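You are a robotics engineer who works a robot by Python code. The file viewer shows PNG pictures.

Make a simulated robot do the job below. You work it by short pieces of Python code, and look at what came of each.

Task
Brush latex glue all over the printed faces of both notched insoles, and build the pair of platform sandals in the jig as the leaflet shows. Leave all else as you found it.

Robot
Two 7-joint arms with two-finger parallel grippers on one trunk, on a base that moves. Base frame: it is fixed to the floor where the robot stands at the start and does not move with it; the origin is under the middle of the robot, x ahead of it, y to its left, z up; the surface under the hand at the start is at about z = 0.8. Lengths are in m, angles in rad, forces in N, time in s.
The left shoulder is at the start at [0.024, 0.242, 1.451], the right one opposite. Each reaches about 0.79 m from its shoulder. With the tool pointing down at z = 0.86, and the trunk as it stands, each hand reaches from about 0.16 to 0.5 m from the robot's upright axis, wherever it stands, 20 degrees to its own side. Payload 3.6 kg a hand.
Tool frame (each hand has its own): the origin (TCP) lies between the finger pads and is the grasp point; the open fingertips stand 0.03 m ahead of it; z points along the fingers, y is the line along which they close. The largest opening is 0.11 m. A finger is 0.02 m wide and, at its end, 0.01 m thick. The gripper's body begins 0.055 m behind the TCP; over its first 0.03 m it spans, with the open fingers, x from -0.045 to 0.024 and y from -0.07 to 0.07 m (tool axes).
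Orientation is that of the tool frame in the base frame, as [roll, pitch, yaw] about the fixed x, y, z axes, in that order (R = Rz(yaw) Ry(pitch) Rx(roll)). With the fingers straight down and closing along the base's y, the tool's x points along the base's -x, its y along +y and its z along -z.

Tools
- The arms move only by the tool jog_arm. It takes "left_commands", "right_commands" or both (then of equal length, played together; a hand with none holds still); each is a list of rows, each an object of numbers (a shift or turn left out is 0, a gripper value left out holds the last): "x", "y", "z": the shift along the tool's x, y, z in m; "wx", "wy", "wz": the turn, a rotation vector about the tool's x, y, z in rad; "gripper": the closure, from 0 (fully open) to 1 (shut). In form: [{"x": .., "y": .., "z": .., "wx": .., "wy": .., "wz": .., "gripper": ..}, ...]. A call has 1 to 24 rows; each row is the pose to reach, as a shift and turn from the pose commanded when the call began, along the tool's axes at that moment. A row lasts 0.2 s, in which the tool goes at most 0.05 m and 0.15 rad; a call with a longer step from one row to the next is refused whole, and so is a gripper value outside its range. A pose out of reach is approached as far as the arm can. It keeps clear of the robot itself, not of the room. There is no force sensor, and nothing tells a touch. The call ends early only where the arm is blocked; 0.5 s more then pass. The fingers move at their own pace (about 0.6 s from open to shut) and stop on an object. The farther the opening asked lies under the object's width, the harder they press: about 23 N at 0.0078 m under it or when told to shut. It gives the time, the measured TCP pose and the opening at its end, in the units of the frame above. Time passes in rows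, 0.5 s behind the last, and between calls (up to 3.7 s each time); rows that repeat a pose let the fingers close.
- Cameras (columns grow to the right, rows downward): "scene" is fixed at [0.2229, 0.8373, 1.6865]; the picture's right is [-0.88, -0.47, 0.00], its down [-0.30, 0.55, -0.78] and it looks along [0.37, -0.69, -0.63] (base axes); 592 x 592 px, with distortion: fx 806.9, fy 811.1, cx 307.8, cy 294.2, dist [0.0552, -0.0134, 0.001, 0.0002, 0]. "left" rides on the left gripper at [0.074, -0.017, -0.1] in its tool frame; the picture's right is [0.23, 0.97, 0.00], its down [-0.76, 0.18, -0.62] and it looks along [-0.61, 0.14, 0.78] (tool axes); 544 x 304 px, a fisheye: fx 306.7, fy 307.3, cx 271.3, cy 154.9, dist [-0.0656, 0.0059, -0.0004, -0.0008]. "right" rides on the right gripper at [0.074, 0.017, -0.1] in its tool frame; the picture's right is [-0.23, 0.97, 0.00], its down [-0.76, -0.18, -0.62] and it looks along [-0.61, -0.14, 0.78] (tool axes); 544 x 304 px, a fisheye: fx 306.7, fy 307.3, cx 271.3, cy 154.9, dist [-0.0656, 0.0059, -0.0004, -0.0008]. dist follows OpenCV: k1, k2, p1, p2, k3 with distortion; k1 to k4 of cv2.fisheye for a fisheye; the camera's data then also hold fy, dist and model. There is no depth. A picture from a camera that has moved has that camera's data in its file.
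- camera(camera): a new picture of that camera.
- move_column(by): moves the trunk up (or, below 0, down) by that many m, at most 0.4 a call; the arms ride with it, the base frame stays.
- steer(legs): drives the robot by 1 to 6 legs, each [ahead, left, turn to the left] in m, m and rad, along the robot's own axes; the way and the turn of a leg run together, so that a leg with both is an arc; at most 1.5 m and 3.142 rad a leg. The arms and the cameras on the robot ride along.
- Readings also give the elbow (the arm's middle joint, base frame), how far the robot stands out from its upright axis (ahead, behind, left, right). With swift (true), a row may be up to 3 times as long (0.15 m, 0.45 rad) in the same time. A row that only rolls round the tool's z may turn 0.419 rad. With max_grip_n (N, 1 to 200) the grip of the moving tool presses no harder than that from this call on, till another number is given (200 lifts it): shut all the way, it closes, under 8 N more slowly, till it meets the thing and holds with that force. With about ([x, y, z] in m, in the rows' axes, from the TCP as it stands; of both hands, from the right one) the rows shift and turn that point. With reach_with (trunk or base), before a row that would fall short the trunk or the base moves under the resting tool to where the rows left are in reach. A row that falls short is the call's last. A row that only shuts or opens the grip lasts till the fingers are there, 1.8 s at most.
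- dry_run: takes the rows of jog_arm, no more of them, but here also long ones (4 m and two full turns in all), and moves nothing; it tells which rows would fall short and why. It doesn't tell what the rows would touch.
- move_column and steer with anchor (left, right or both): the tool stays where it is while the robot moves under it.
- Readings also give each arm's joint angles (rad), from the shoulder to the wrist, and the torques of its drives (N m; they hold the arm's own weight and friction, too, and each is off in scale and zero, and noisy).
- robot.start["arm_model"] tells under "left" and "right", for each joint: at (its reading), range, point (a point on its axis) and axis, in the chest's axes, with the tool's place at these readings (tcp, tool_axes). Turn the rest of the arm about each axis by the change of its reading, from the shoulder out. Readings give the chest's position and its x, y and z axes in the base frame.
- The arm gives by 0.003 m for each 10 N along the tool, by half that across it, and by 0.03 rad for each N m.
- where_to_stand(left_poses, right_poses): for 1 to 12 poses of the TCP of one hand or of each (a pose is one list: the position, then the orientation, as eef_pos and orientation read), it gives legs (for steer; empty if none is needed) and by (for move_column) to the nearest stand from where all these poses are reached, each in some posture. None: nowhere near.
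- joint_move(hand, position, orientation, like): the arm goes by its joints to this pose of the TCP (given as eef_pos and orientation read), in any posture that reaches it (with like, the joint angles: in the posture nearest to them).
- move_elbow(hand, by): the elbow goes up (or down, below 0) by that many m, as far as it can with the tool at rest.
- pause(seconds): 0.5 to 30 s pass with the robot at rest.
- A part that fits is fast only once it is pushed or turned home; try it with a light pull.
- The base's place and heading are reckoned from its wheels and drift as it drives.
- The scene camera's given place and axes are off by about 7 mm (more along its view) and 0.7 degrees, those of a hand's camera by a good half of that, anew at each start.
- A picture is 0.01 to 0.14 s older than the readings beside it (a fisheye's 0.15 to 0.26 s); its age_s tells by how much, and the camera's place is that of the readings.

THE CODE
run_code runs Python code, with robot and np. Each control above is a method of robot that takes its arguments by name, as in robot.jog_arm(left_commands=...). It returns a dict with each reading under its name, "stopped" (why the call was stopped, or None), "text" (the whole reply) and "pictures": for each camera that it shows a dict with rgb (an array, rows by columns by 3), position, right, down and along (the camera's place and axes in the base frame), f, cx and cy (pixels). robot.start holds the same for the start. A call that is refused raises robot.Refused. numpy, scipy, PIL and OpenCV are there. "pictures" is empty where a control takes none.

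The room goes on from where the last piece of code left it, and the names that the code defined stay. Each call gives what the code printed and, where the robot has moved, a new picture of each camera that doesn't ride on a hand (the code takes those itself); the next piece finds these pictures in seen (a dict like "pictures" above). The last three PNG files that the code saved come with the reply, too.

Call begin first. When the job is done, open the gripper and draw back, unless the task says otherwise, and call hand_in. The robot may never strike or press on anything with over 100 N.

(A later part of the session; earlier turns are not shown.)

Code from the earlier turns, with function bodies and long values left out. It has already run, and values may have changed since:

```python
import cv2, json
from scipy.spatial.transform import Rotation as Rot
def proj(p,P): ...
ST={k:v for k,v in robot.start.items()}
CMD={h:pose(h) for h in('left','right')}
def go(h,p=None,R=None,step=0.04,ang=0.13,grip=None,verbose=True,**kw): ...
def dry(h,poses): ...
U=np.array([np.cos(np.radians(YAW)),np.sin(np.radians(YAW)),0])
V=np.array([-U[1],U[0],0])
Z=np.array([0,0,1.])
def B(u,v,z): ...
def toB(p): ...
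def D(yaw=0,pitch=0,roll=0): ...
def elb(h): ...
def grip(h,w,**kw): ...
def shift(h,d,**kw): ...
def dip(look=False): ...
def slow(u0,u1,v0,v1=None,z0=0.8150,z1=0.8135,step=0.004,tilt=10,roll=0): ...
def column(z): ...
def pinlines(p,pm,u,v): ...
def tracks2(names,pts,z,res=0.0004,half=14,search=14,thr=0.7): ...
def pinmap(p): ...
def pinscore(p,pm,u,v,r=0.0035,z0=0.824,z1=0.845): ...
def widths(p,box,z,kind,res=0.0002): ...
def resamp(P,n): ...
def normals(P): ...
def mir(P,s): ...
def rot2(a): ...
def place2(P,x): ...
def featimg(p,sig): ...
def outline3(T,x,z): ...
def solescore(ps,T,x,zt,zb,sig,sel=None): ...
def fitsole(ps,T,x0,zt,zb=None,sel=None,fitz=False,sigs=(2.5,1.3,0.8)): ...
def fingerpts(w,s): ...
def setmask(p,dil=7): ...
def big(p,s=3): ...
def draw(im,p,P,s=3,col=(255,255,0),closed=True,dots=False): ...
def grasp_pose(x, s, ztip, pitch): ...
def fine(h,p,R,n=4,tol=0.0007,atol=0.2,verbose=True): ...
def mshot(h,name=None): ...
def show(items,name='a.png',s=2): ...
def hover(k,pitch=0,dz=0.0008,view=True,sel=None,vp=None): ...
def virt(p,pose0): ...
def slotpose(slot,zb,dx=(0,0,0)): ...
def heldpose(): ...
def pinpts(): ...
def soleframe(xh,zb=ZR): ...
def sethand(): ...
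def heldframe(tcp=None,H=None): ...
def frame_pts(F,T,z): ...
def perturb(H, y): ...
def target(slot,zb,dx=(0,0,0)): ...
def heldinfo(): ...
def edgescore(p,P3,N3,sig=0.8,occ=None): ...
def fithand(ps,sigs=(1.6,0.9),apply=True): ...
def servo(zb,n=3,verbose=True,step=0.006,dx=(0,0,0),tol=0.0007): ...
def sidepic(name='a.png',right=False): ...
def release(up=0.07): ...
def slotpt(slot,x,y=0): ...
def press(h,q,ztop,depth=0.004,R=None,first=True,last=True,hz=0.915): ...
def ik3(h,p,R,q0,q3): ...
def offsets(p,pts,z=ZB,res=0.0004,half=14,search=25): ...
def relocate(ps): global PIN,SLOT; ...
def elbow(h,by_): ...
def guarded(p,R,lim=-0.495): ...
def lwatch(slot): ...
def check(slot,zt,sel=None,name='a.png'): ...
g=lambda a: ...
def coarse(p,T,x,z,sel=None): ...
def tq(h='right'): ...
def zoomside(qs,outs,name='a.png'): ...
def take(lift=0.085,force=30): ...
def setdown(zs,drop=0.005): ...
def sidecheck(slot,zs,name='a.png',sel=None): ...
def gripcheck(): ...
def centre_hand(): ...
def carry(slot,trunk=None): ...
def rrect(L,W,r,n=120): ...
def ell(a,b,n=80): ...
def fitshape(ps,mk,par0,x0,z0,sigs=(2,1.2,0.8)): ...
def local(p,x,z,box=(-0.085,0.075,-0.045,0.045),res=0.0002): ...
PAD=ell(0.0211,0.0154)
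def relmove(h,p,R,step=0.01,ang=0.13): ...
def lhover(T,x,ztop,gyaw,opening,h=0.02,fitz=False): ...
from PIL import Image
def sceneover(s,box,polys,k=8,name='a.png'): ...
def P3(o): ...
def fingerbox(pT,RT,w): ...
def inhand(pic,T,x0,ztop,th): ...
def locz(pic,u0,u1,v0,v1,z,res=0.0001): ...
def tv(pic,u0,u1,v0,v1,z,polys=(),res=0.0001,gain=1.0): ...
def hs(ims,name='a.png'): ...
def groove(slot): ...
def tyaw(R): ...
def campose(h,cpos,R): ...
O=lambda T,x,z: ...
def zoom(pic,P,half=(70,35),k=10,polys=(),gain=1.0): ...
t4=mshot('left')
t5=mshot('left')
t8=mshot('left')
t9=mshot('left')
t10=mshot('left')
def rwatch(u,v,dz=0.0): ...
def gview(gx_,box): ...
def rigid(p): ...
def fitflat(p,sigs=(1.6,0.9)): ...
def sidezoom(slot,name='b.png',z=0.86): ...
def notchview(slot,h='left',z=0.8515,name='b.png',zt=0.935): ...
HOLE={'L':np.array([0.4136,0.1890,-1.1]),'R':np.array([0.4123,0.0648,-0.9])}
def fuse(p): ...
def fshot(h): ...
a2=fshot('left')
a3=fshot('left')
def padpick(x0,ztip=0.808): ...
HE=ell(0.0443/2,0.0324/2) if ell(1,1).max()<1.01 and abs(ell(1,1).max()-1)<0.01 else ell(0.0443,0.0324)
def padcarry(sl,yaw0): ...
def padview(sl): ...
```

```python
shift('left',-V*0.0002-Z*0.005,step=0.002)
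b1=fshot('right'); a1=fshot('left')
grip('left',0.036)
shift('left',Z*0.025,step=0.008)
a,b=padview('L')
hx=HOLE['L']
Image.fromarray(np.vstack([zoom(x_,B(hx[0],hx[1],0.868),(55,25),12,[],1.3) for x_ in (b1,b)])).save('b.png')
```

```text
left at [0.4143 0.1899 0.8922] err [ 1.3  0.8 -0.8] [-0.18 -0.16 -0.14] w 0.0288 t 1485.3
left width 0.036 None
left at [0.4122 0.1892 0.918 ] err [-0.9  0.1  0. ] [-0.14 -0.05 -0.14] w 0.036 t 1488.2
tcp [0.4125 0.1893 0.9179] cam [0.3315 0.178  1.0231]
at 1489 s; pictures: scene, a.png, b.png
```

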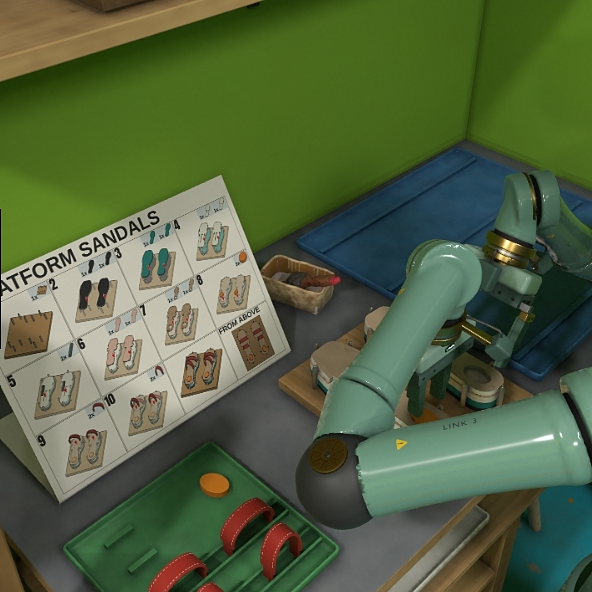

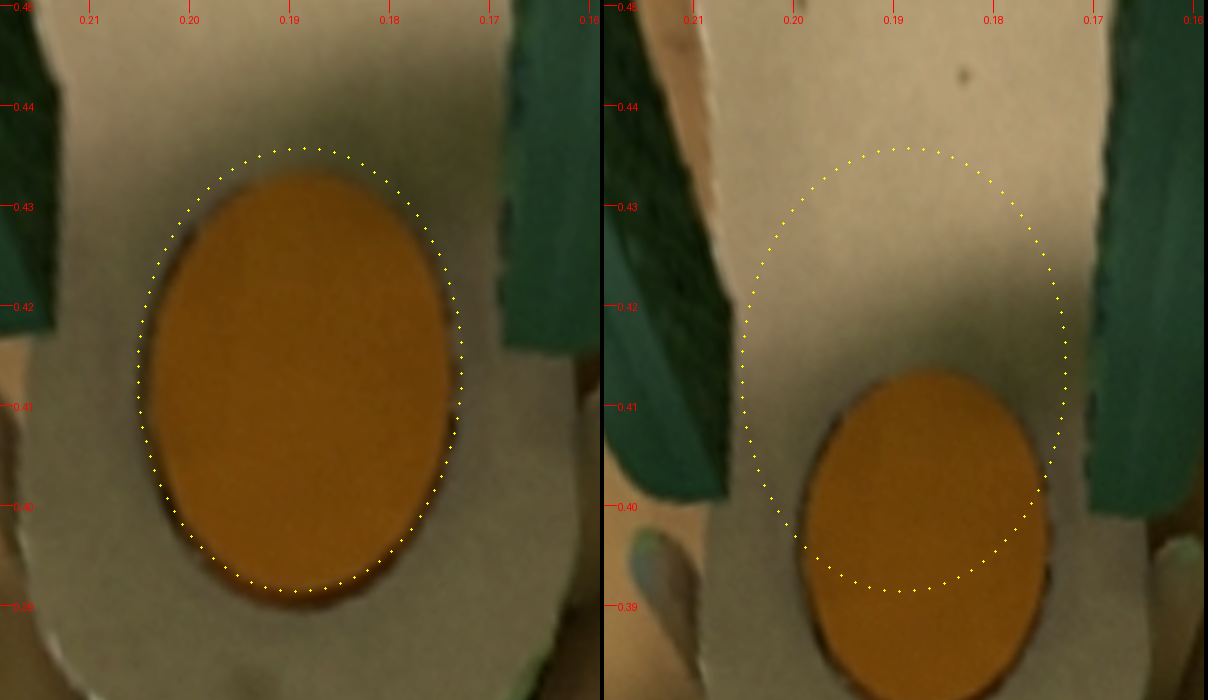

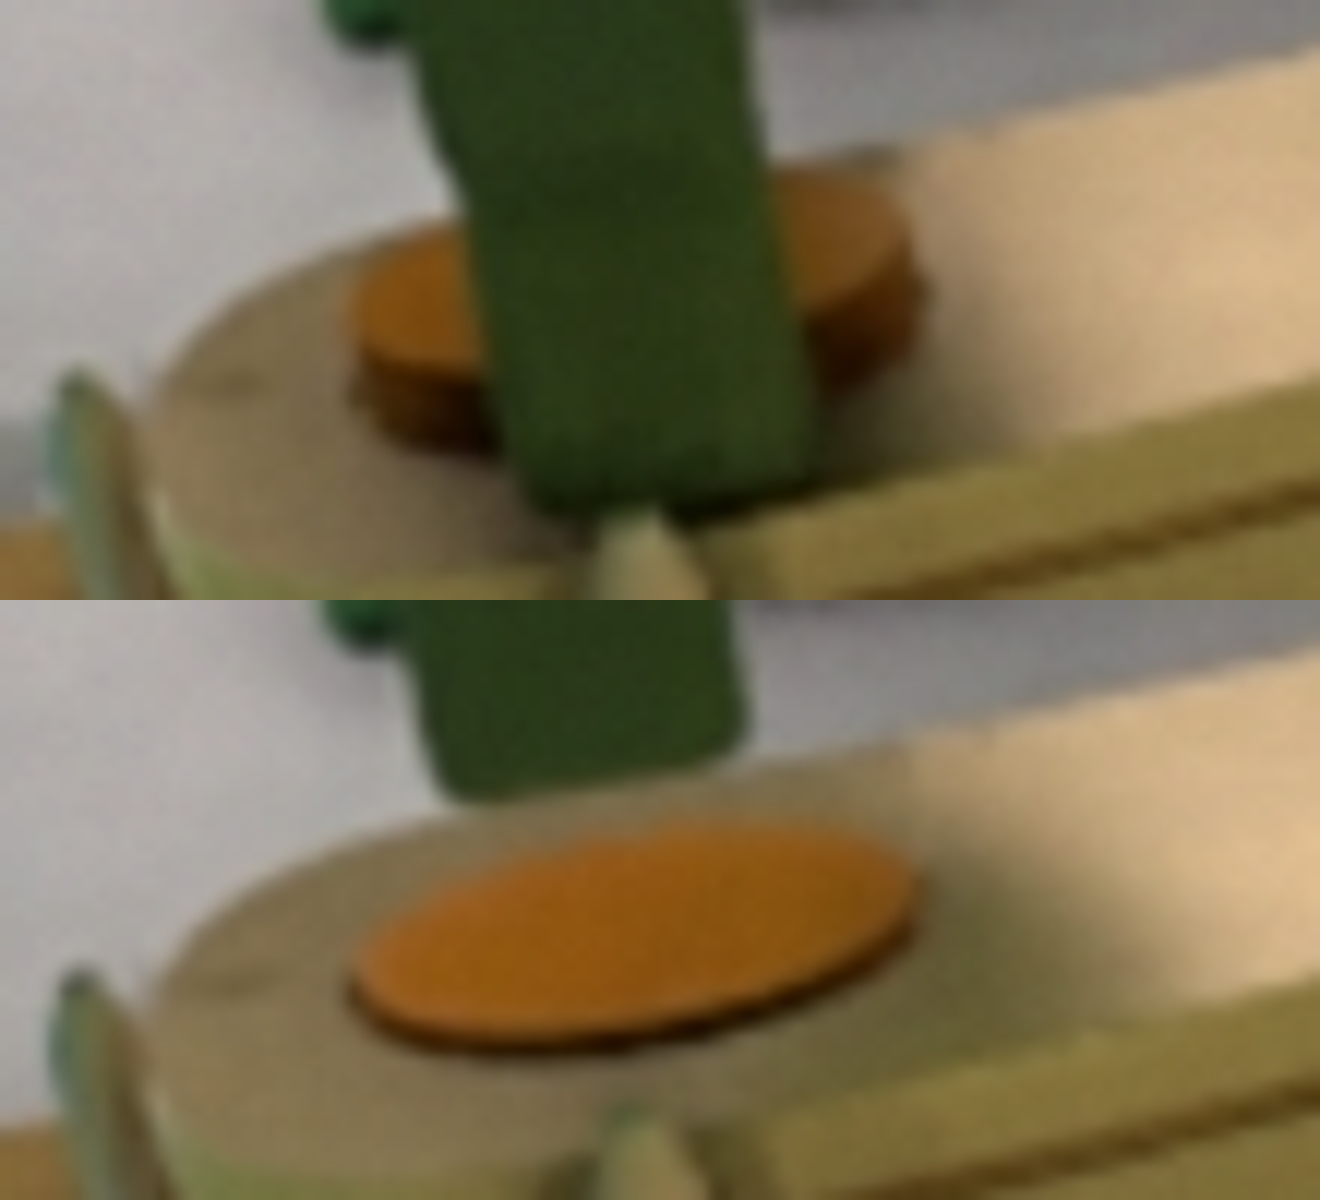

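```python
press('left',(0.4128,0.1888),0.863,depth=0.005,hz=0.91)
b=fshot('right'); Image.fromarray(zoom(b,B(hx[0],hx[1],0.868),(55,25),12,[],1.3)).save('b.png')
guarded(B(0.44,-0.06,0.97),D(90,32))
go('left',B(0.47,0.30,0.95),D(0,0),verbose=False)
go('left',B(0.565,0.441,0.92),D(15.8,0),verbose=False)
gp=padpick((0.5652,0.4409,15.8))
```

```text
press: tip z 0.8636 expected 0.863 give mm 5.6
left width 0.0423 None
near [ 0.5664  0.4401 16.4973] 1.7570539712905884
left fine [0.5658 0.4399 0.8374] [-0.  -0.6 -0.6] [-0.19 -0.29  0.24] 2
left width 0.0289 None
tip z 0.8078 (array([0.0016, 0.0003, 0.0248]), np.float64(1.585430307946677), array([ 0.5639,  0.4395, 17.6215]), np.float64(1.1197497844696045))
0.0289
at 1510 s; pictures: scene, b.png, a.png
```

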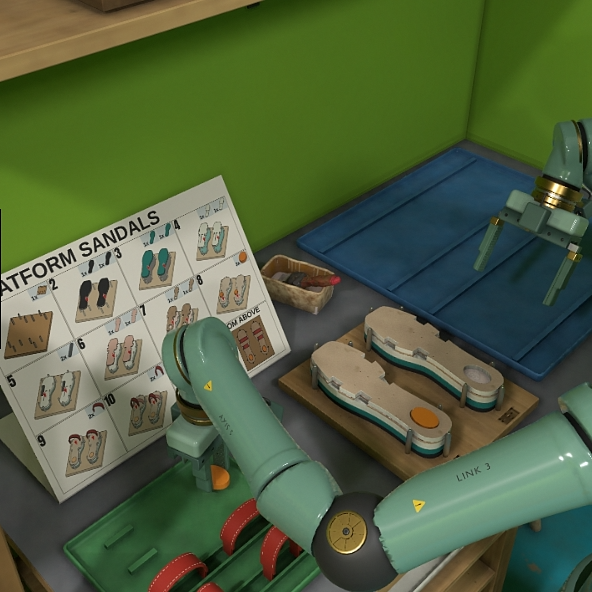

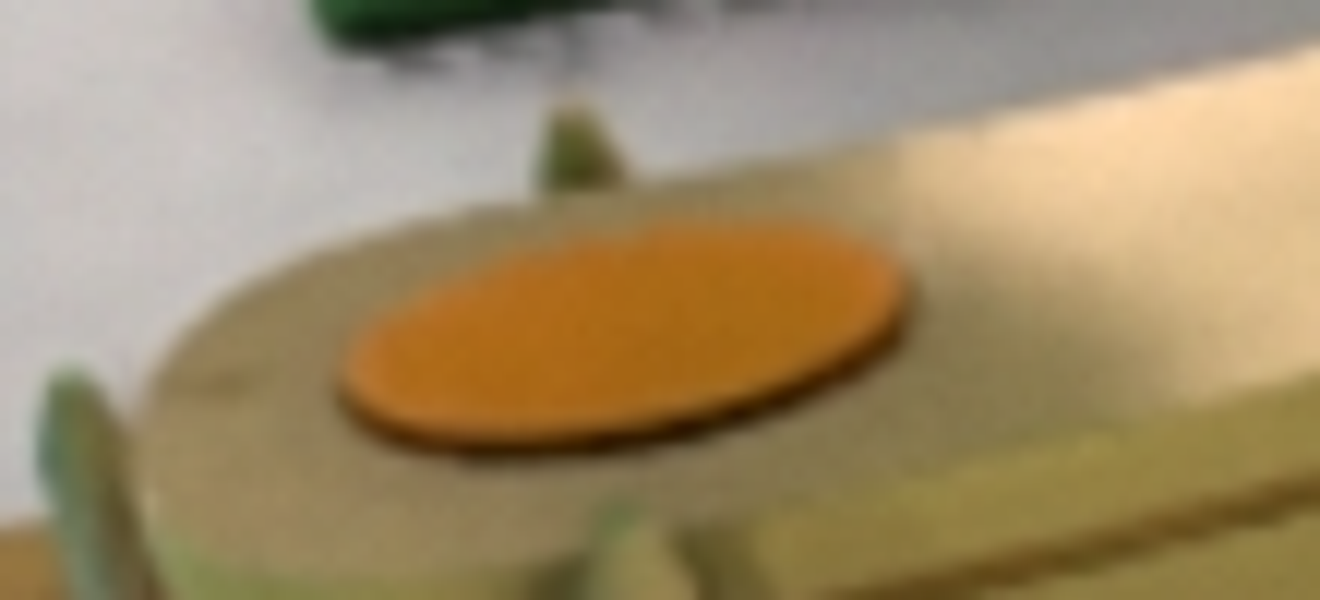

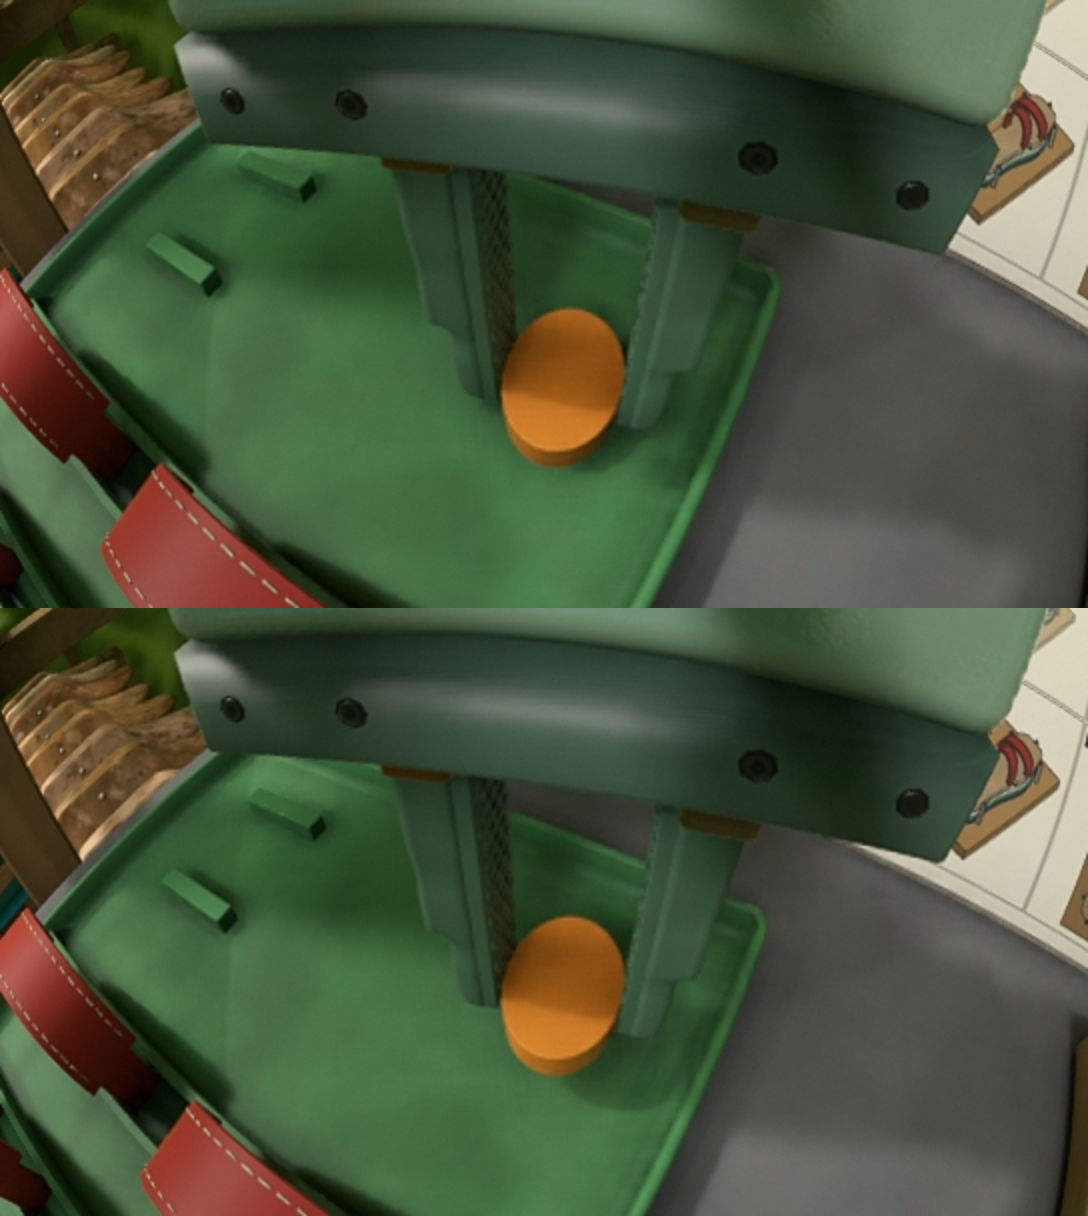

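```python
padcarry('R',16); a,b=padview('R'); print(ST['left_joint angles'],elb('left'),elb('right'))
```

```text
left fine [0.4127 0.0648 0.9056] [ 0.4  0.  -0.4] [ 0.14 -0.18 -0.18] 2
tcp [0.4126 0.0648 0.9056] cam [0.3314 0.0536 1.0116]
[1.358, 0.312, -1.367, 2.1, 2.112, -2.297, 2.41] [0.3917 0.3473 1.0344] [ 0.3481 -0.359   0.9193]
at 1519 s; pictures: scene, a.png, b.png
```

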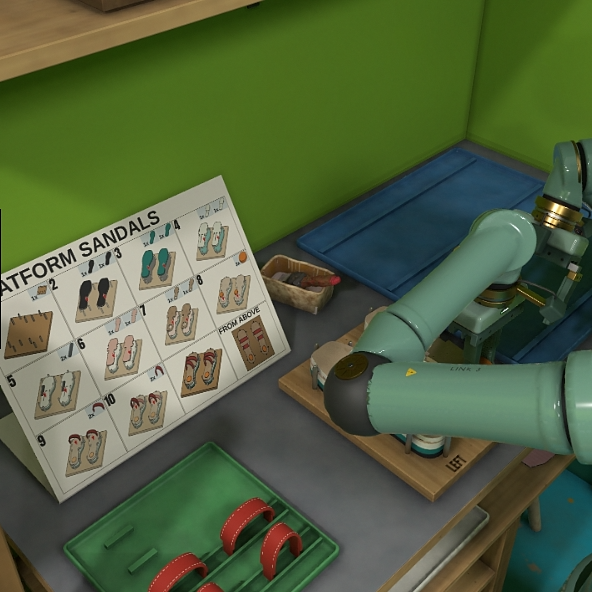

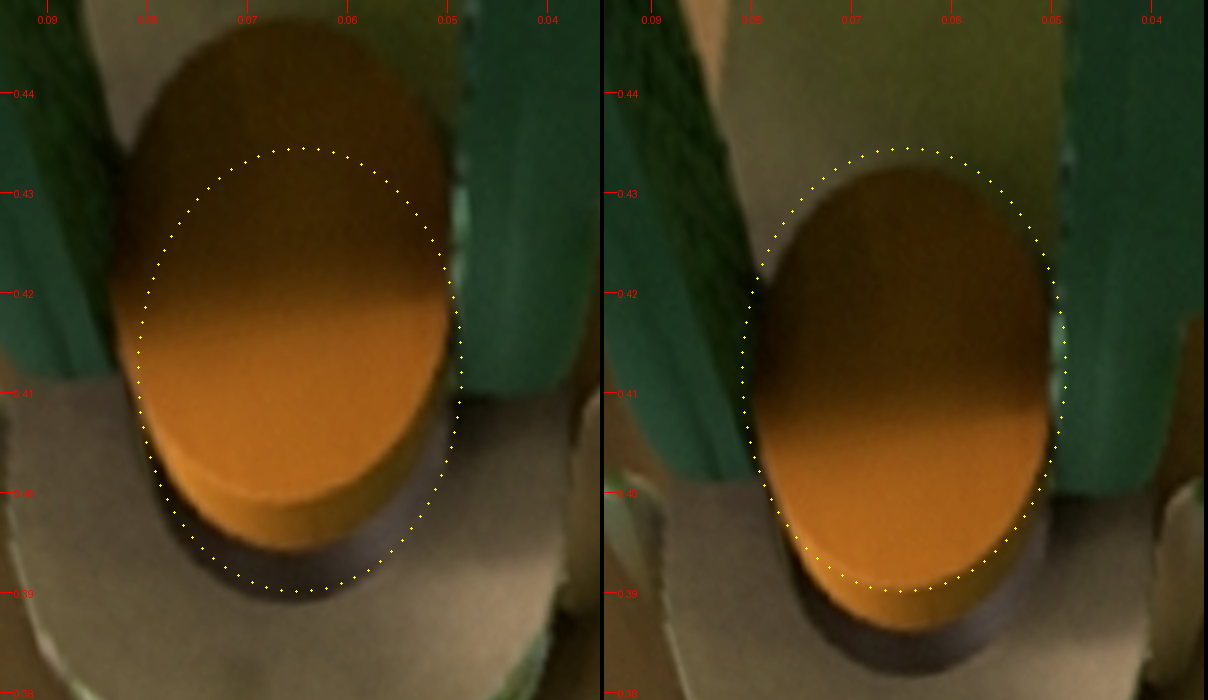

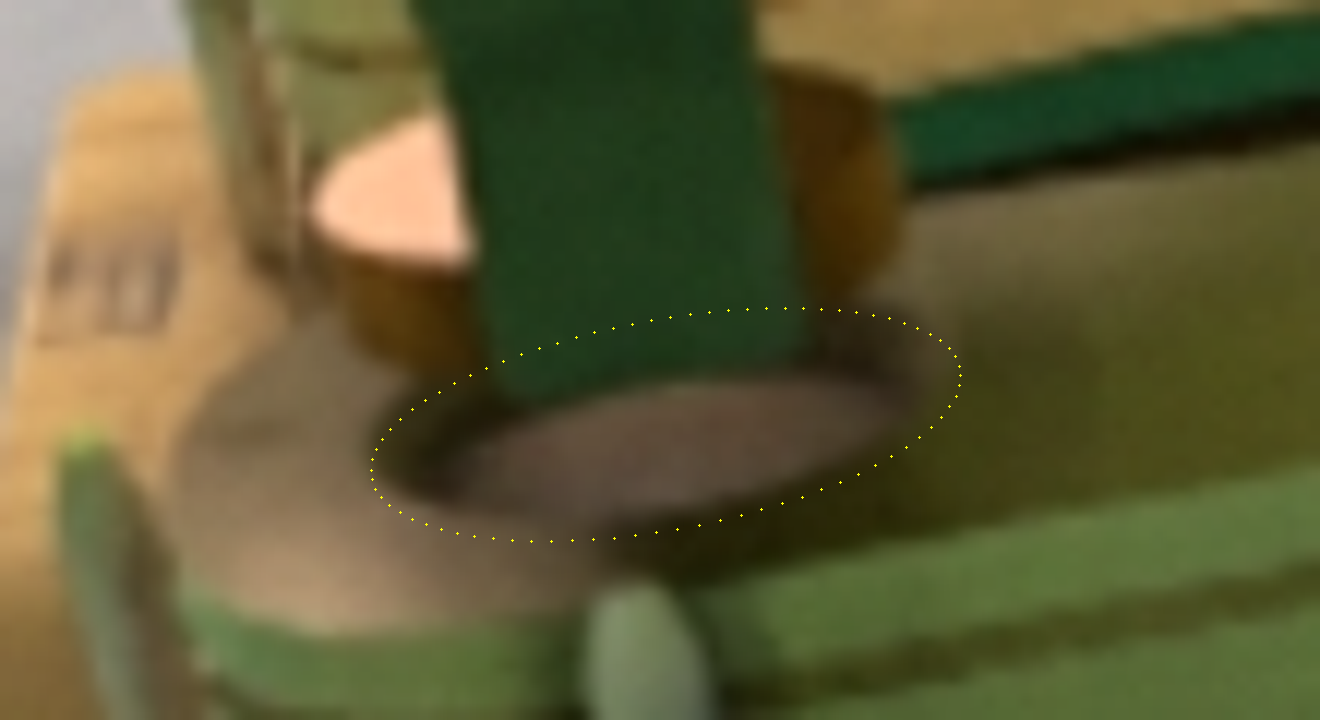

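```python
shift('left',-Z*0.008,step=0.004)
a,b=padview('R')
```

```text
left at [0.4138 0.066  0.8985] err [ 0.1 -0.3  0.4] [ 0.02 -0.3  -0.09] w 0.0289 t 1519.7
tcp [0.4142 0.066  0.898 ] cam [0.3328 0.0555 1.0036]
at 1521 s; pictures: scene, a.png, b.png
```

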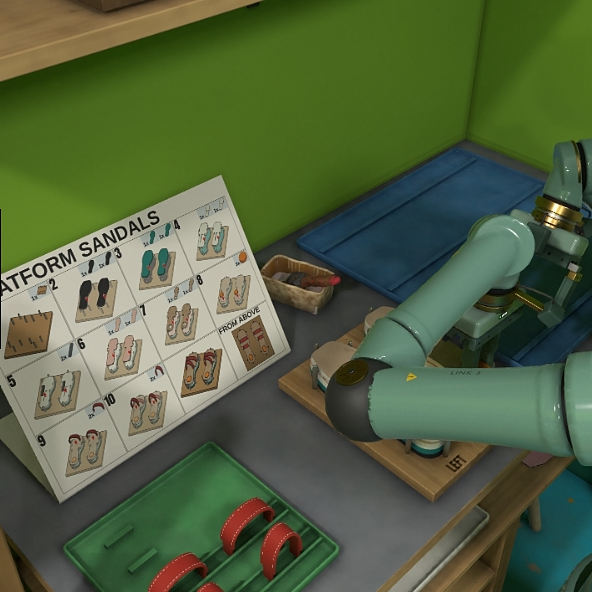

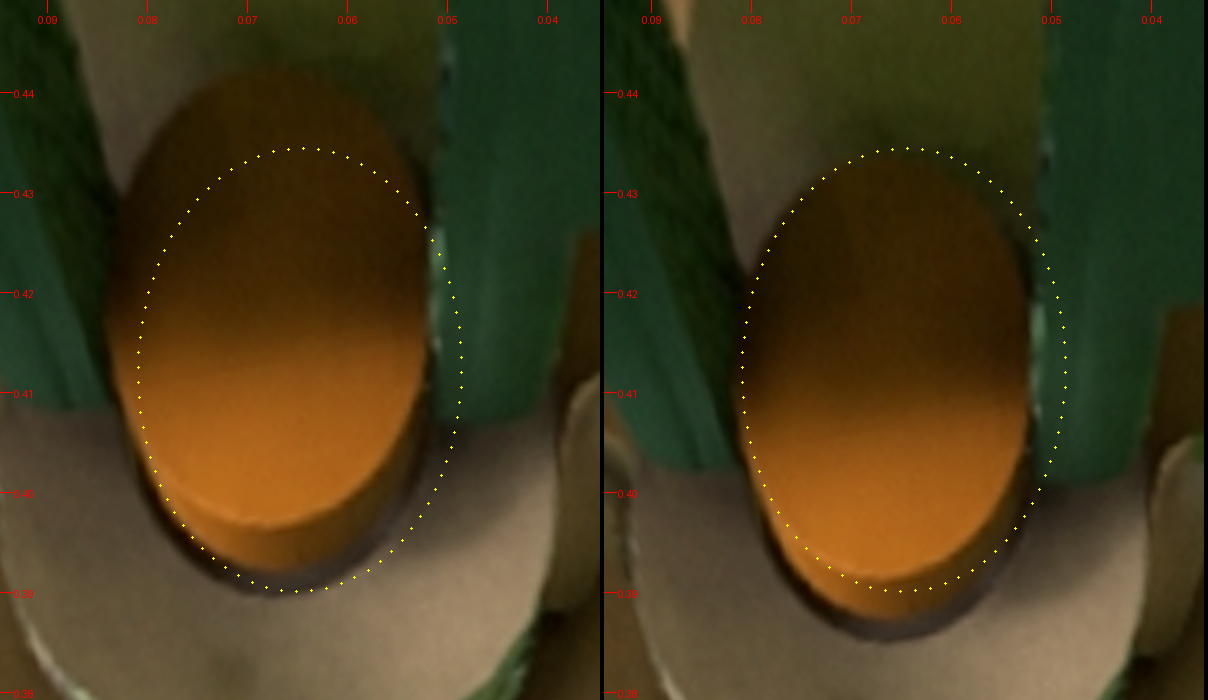

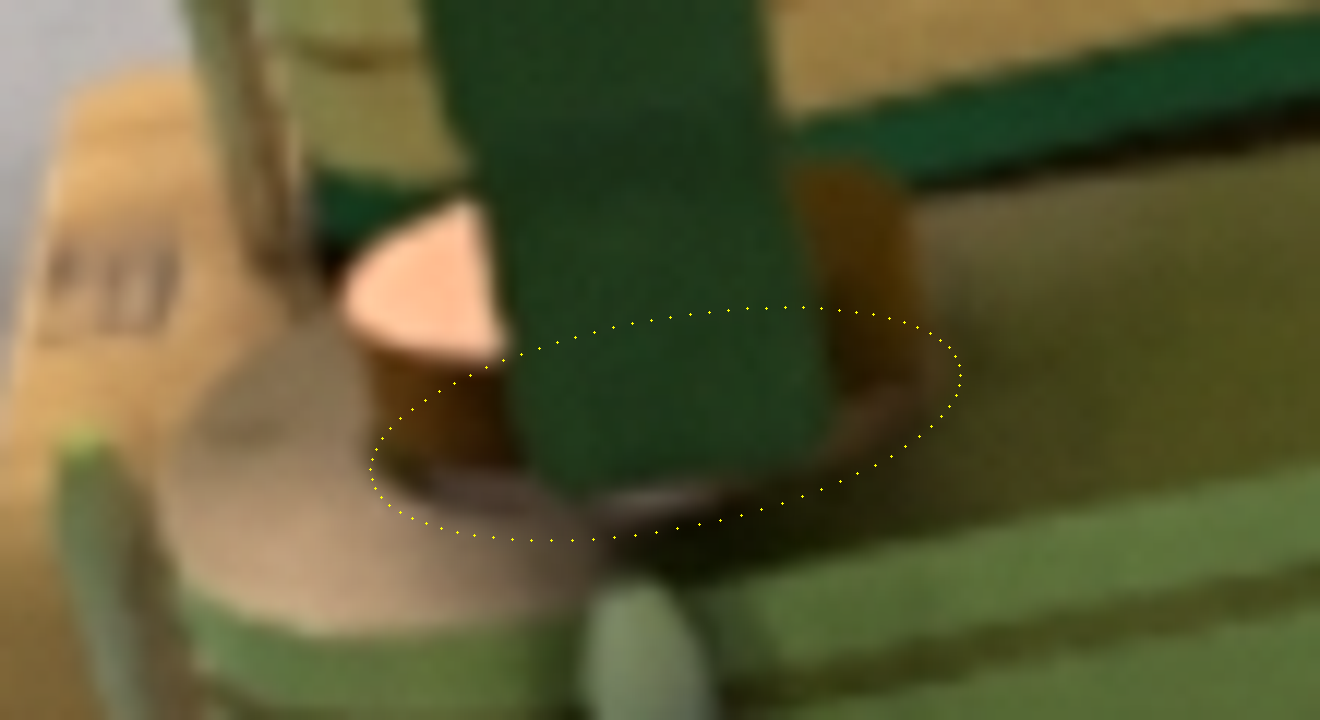

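```python
shift('left',-U*0.0009-V*0.0007-Z*0.001)
shift('left',-Z*0.0045,step=0.002)
b1=fshot('right'); a1=fshot('left')
grip('left',0.036)
shift('left',Z*0.025,step=0.008)
a,b=padview('R')
hx=HOLE['R']
Image.fromarray(np.vstack([zoom(x_,B(hx[0],hx[1],0.868),(55,25),12,[],1.3) for x_ in (b1,b)])).save('b.png')
```

```text
left at [0.412  0.0644 0.8966] err [-0.8 -1.2 -0.5] [ 0.02 -0.3  -0.09] w 0.0289 t 1521.2
left at [0.4122 0.0667 0.895 ] err [-0.7  1.   2.4] [-0.06 -0.16 -0.21] w 0.0289 t 1522.1
left width 0.0356 None
left at [0.4122 0.0654 0.9183] err [-0.6 -0.2  0.7] [-0.17 -0.12 -0.21] w 0.0356 t 1524.9
tcp [0.4122 0.0656 0.9183] cam [0.3311 0.0544 1.0237]
at 1526 s; pictures: scene, a.png, b.png
```

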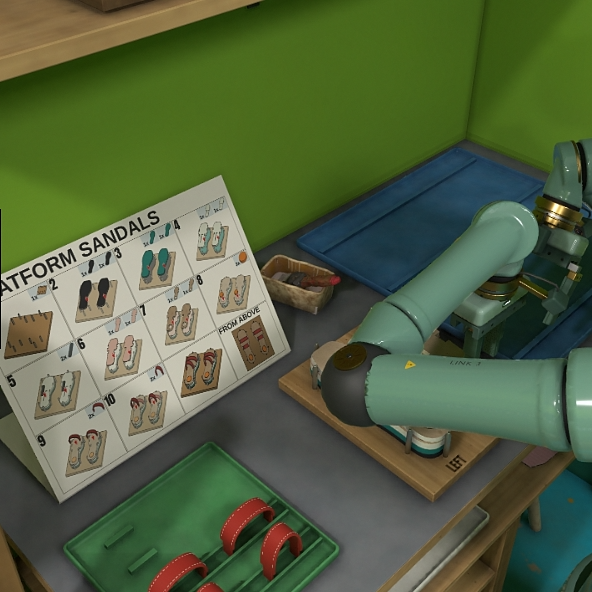

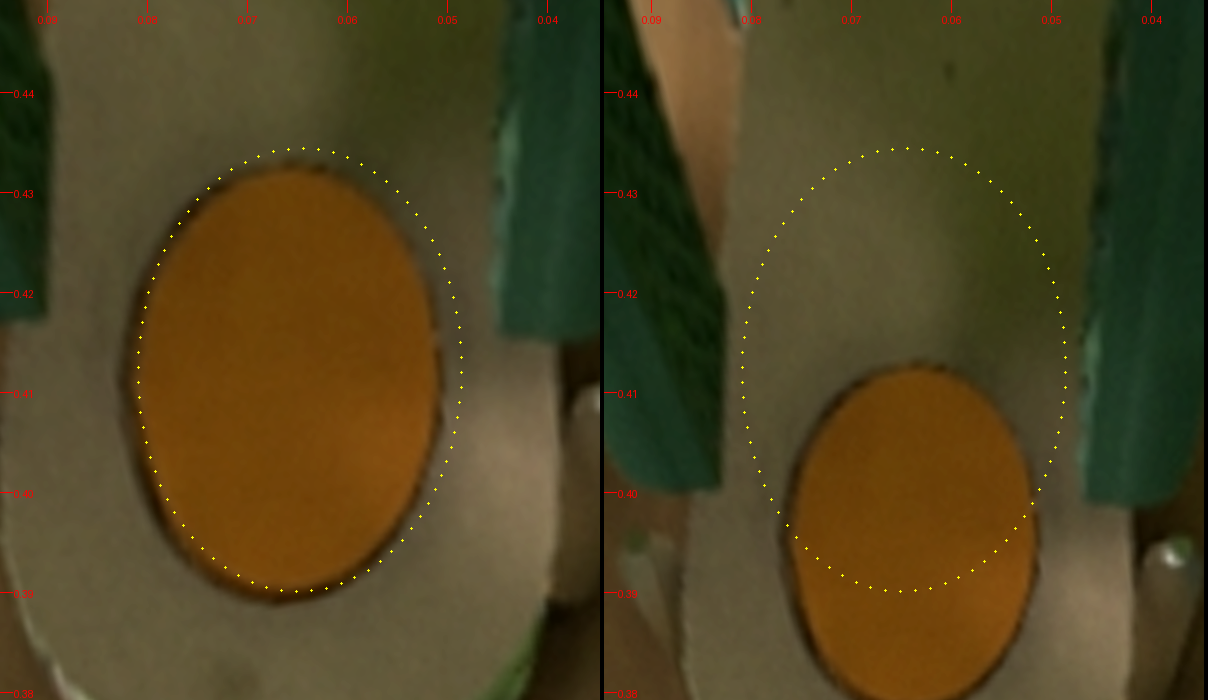

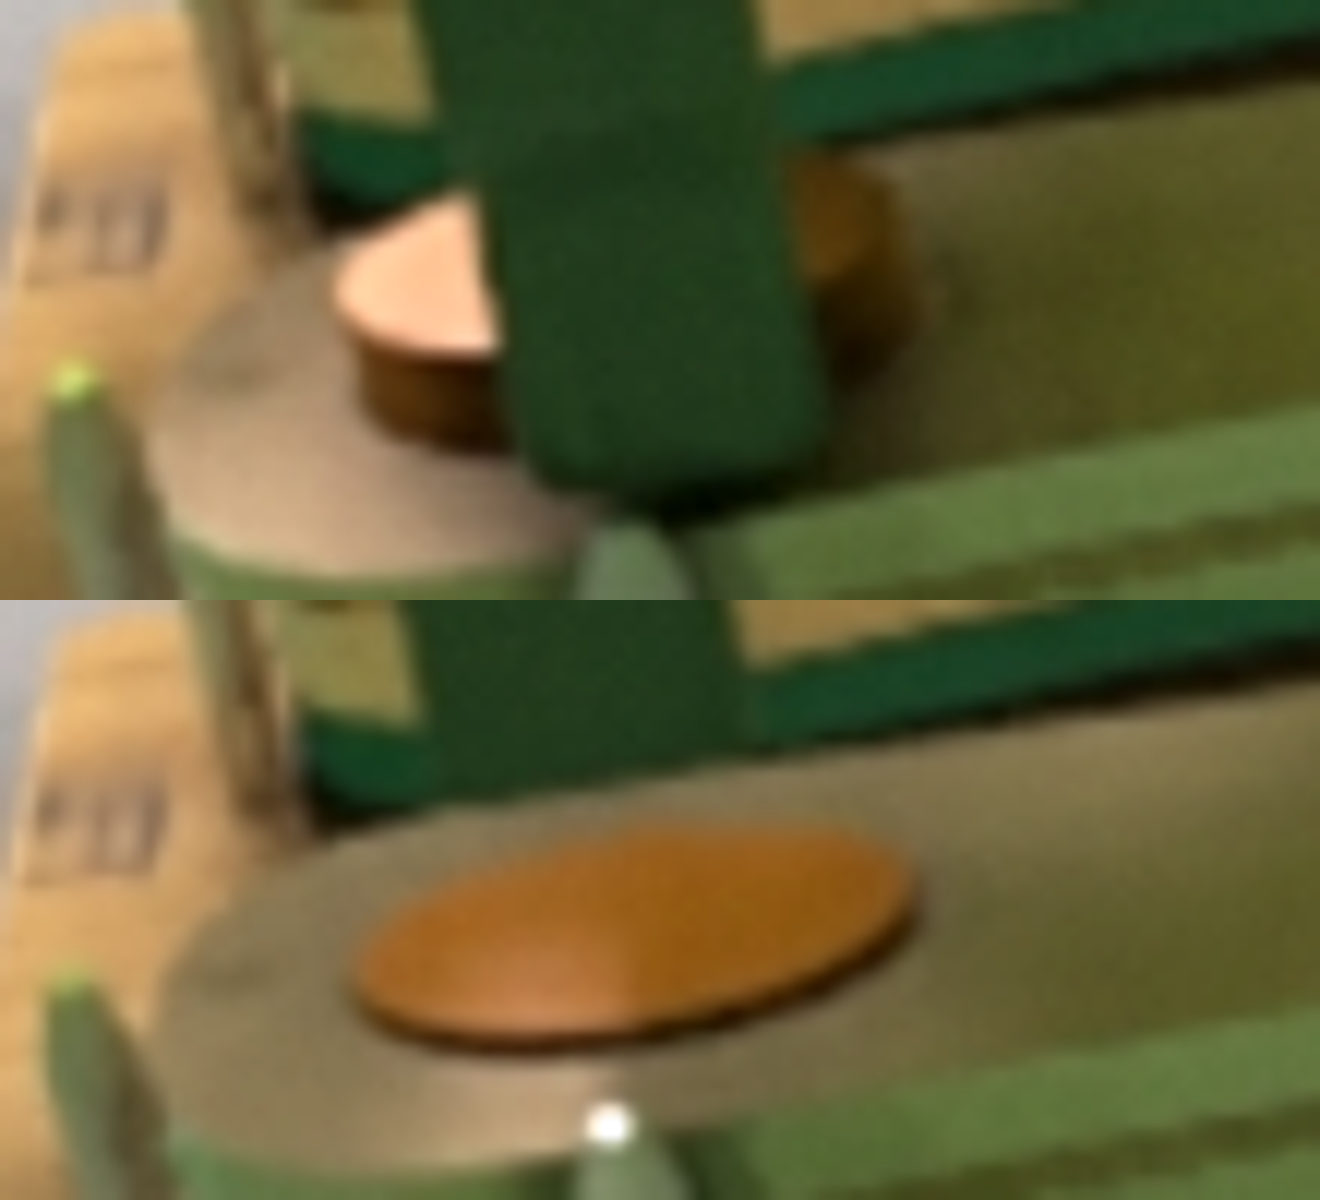

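```python
press('left',(0.4115,0.066),0.863,depth=0.005,hz=0.91)
guarded(B(0.47,-0.10,0.99),D(90,25))
go('left',B(0.47,0.30,0.96),D(0,0),grip=0,verbose=False)
SV=[]
for (u_,v_,z_,yw,pt) in [(0.47,0.458,0.935,0,0),(0.52,0.47,0.93,0,-5),(0.475,0.45,0.925,90,0),(0.415,0.45,0.935,90,0),(0.475,0.575,0.925,90,0),(0.42,0.575,0.935,90,0)]:
    t=dry('left',[(B(u_,v_,z_),D(yw,pt))])
    if not t.startswith('every'): print(t); continue
    go('left',B(u_,v_,z_),D(yw,pt),verbose=False); SV.append(fshot('left'))
show([(a,[]) for a in SV[:3]],'a.png',s=2); show([(a,[]) for a in SV[3:]],'b.png',s=2)
print(elb('left'))
```

```text
press: tip z 0.8641 expected 0.863 give mm 6.1
[0.1311 0.5618 1.1297]
at 1546 s; pictures: scene, a.png, b.png
```

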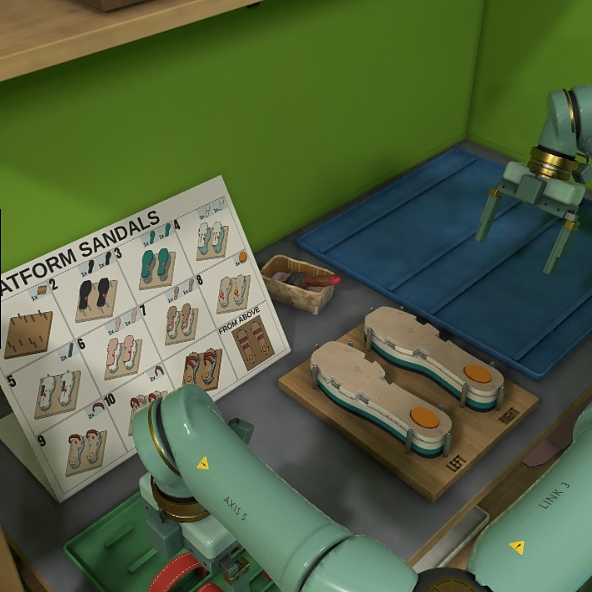

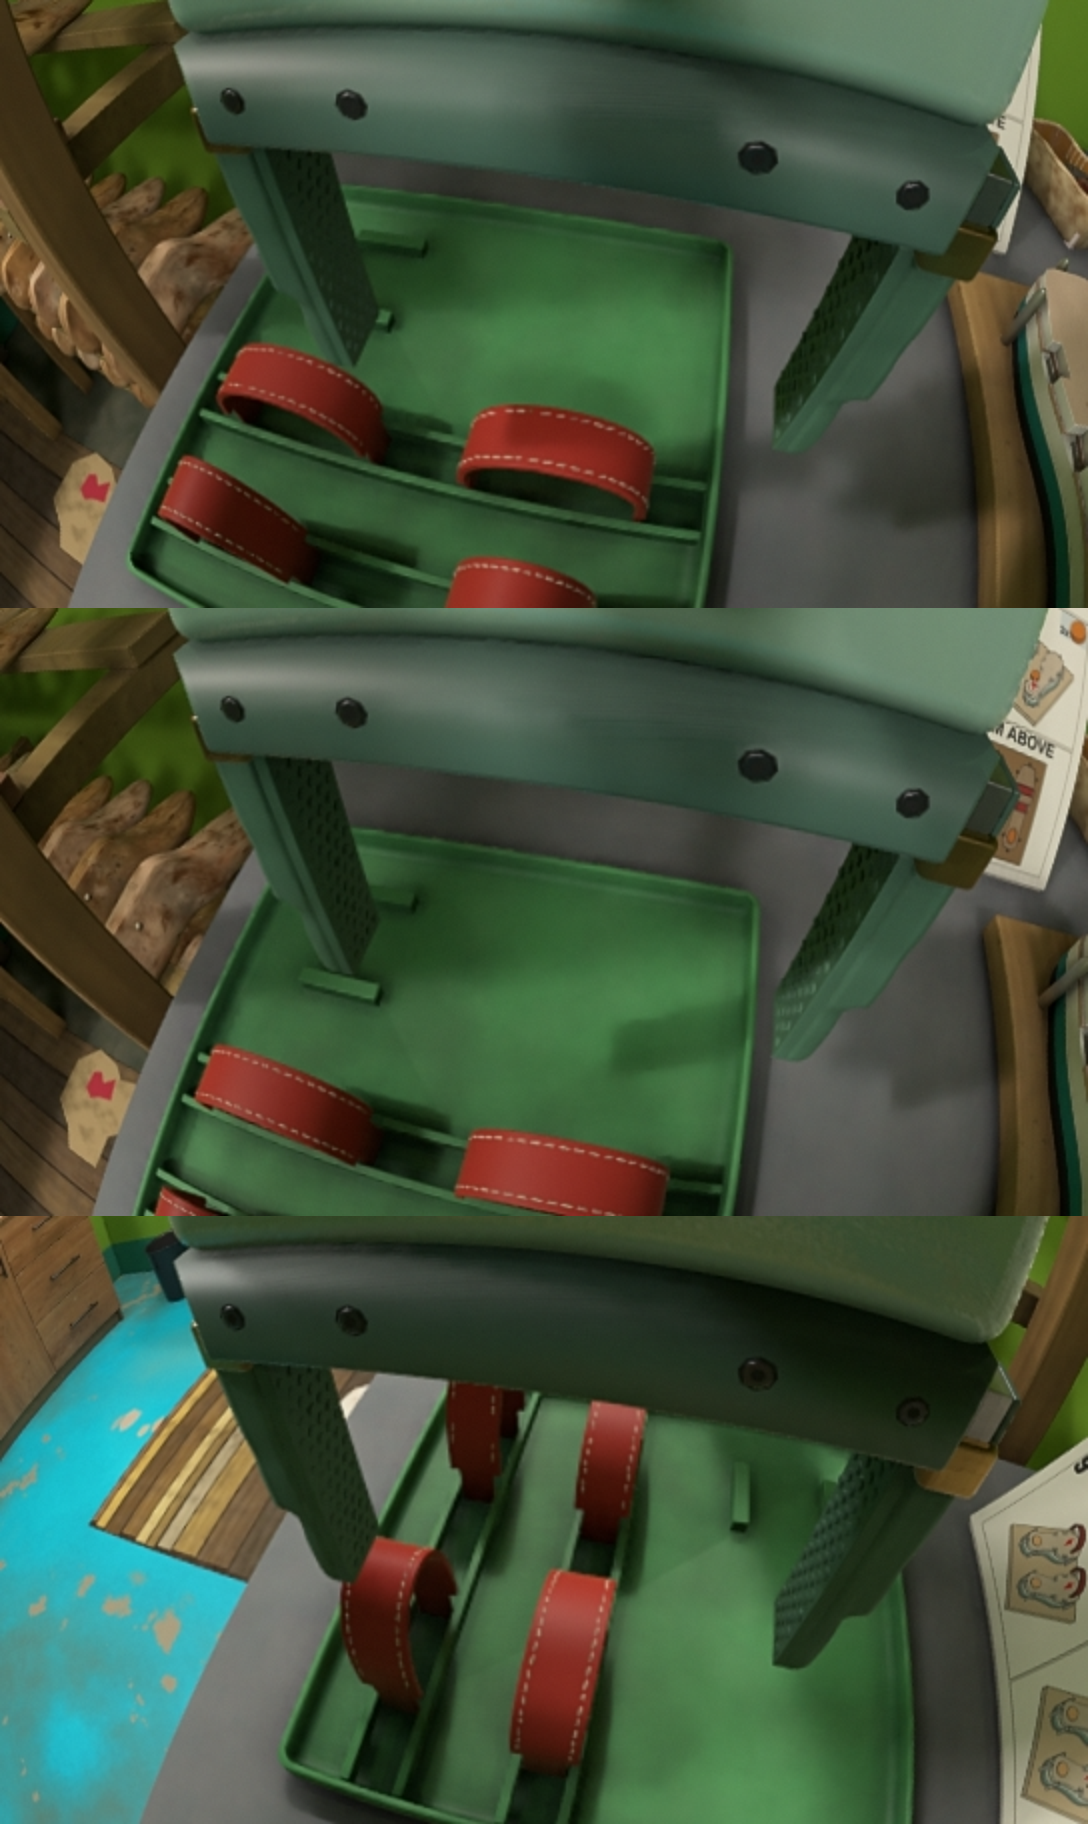

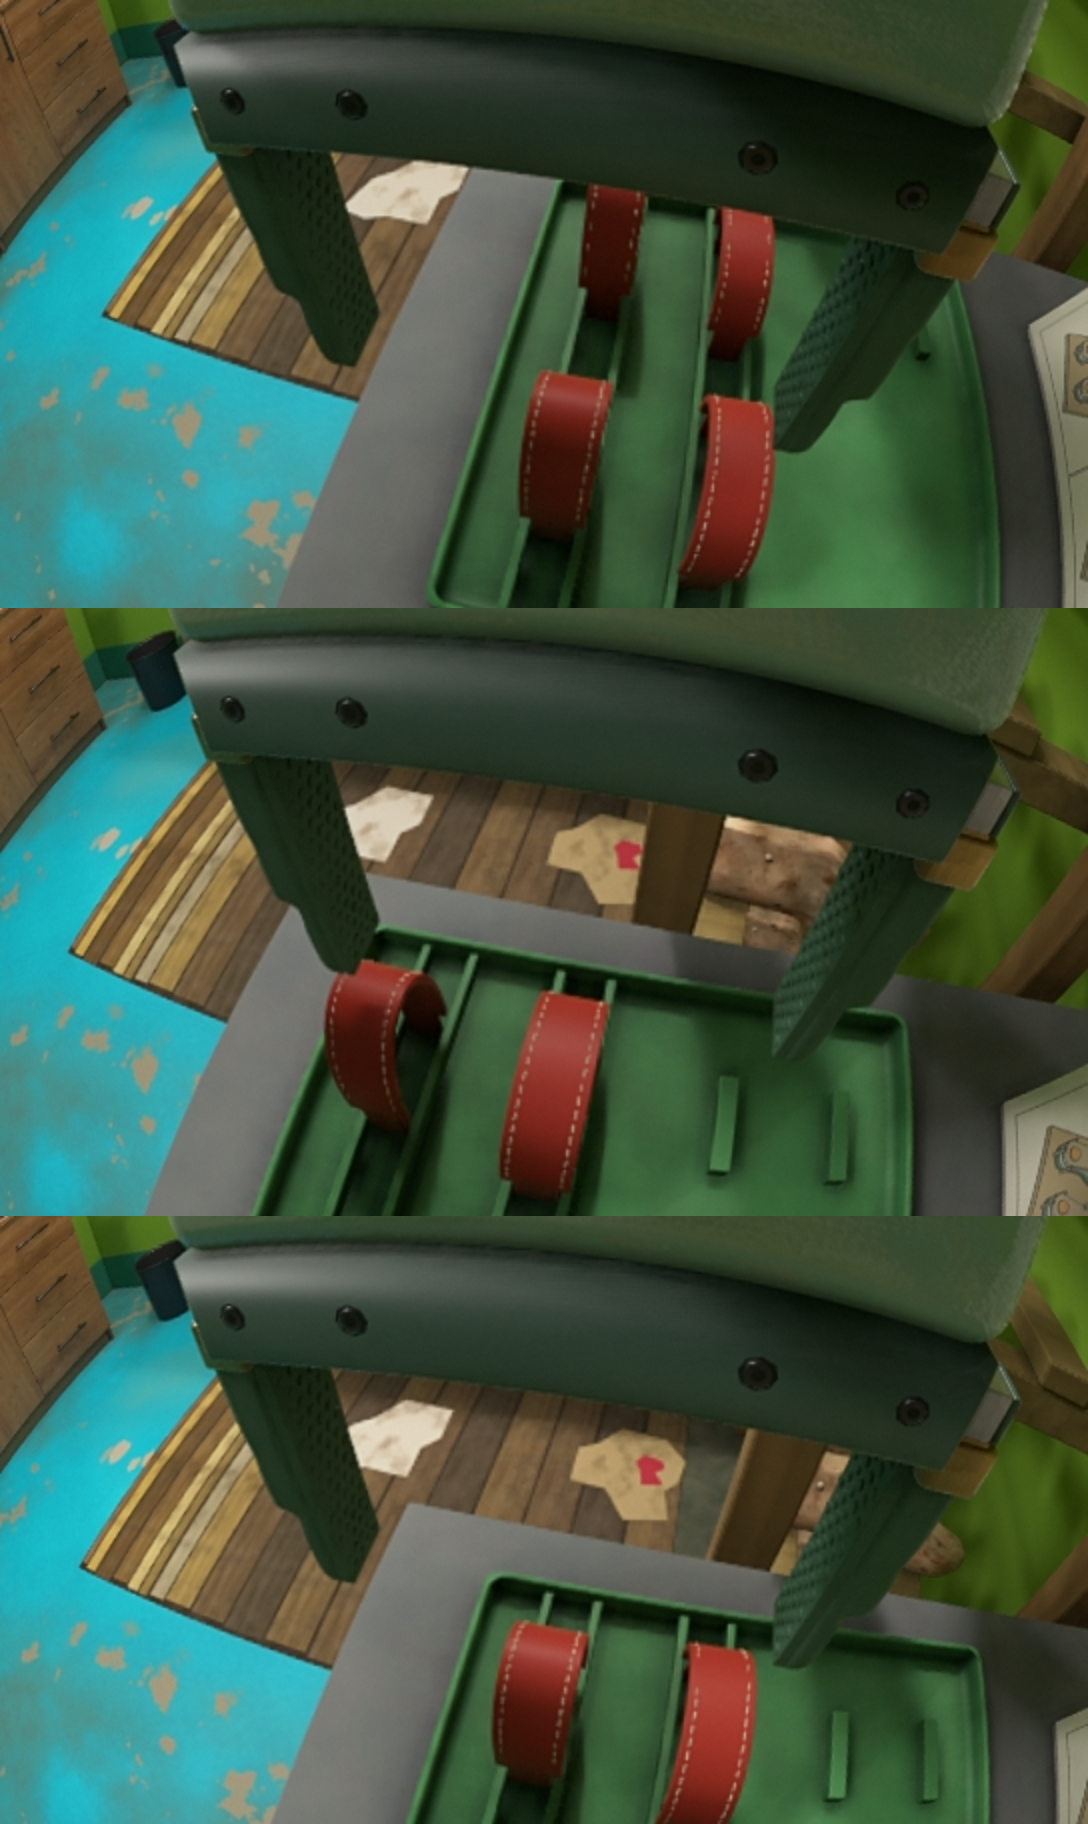

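```python
def redmask(p):
    im=p['rgb'].astype(np.float32)+4
    r=(im[...,0]-im[...,1])/(im[...,0]+im[...,1])
    rb=(im[...,1]-im[...,2])/(im[...,0]+im[...,1])
    m=np.clip((r-0.12)/0.22,0,1)*(rb<0.17)
    mb=cv2.morphologyEx((m>0.5).astype(np.uint8),cv2.MORPH_CLOSE,np.ones((3,3)))
    inner=cv2.erode(mb,np.ones((3,3)))
    return np.maximum(m,inner).astype(np.float32)
def strapboxes(s,n=16):
    # s: a (half span, centre line), lt (tab), hs (straight above the tab), b (arch rise), t, W, wt ; local x along sole, y span, z up from tab ends
    a,lt,hs_,b,t,W,wt=s; out=[]
    def box(c0,c1,n0,n1,w):
        return np.array([[sx*w/2,*(c+sn*n_*t/2)] for c,n_ in((c0,n0),(c1,n1)) for sx in(-1,1) for sn in(-1,1)])
    for sy in(-1,1):
        ny=np.array([sy,0.]);out.append(box(np.array([sy*a,0]),np.array([sy*a,lt]),ny,ny,wt));out.append(box(np.array([sy*a,lt]),np.array([sy*a,lt+max(hs_,1e-4)]),ny,ny,W))
    th=np.linspace(0,np.pi,n+1);c=np.c_[a*np.cos(th),lt+hs_+b*np.sin(th)];N=np.c_[b*np.cos(th),a*np.sin(th)];N/=np.linalg.norm(N,axis=1)[:,None]
    for i in range(n): out.append(box(c[i],c[i+1],N[i],N[i+1],W))
    return np.array(out)
RB=Rot.from_matrix(np.array([U,V,Z]).T)
def strapframe(x,z0): return B(x[0],x[1],z0),RB*Rot.from_euler('ZYX',[x[2],x[3] if len(x)>3 else 0,x[4] if len(x)>4 else 0],degrees=True)
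def render(p,bx,F,roi,k=3):
    uv=proj(p,F[0]+F[1].apply(bx.reshape(-1,3))).reshape(len(bx),8,2)
    m=np.zeros(((roi[3]-roi[1])*k,(roi[2]-roi[0])*k),np.uint8)
    for q_ in uv:
        pts=(((q_-roi[:2]+0.5)*k-0.5)*16).round().astype(np.int32)
        cv2.fillConvexPoly(m,cv2.convexHull(pts),255,cv2.LINE_8,4)
    return cv2.resize(m,(roi[2]-roi[0],roi[3]-roi[1]),interpolation=cv2.INTER_AREA).astype(np.float32)/255
def prep(p,bx,F,others=(),care=None,pad=10):
    uv=proj(p,F[0]+F[1].apply(bx.reshape(-1,3)))
    roi=np.r_[np.floor(uv.min(0))-pad,np.ceil(uv.max(0))+pad].astype(int);roi=np.clip(roi,0,[544,304,544,304])
    if roi[2]-roi[0]<25 or roi[3]-roi[1]<25: return None
    w=1-p['mask'][roi[1]:roi[3],roi[0]:roi[2]].astype(np.float32).clip(0,1)
    for b2,F2 in others: w*=cv2.dilate(render(p,b2,F2,roi),np.ones((5,5)))<0.05
    return dict(p=p,roi=roi,w=w,m=redmask(p)[roi[1]:roi[3],roi[0]:roi[2]])
S0={'wide':np.array([0.034,0.018,0.002,0.028,0.003,0.024,0.015]),'narrow':np.array([0.0226,0.018,0.01,0.03,0.003,0.022,0.015])}
SX={'w1':('wide',[0.4755,0.458,0]),'w2':('wide',[0.4755,0.575,0]),'n1':('narrow',[0.413,0.457,0]),'n2':('narrow',[0.413,0.578,0])}
ZF=0.8045
views_=SV+[fuse(v_) for v_ in (t4,t5,t9,t10,t8)]+[a2,a3]
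def overlay(p,items,k=2):
    im=cv2.resize(p['rgb'],None,fx=k,fy=k,interpolation=cv2.INTER_CUBIC)
    for bx,F in items:
        m=cv2.resize(render(p,bx,F,np.array([0,0,544,304])),None,fx=k,fy=k)
        cs,_=cv2.findContours((m>0.5).astype(np.uint8),cv2.RETR_LIST,cv2.CHAIN_APPROX_NONE);cv2.drawContours(im,cs,-1,(255,255,0),1)
    return im[::-1,::-1]
it=[(strapboxes(S0[k_]),strapframe(x_,ZF)) for k_,x_ in SX.values()]
Image.fromarray(np.vstack([overlay(v_,it) for v_ in (views_[0],views_[9],views_[-1])])).save('a.png')
Image.fromarray((np.vstack([redmask(v_)[::-1,::-1] for v_ in (views_[0],views_[9],views_[-1])])*255).astype(np.uint8)).save('b.png')
```

```text
at 1546 s; pictures: a.png, b.png
```

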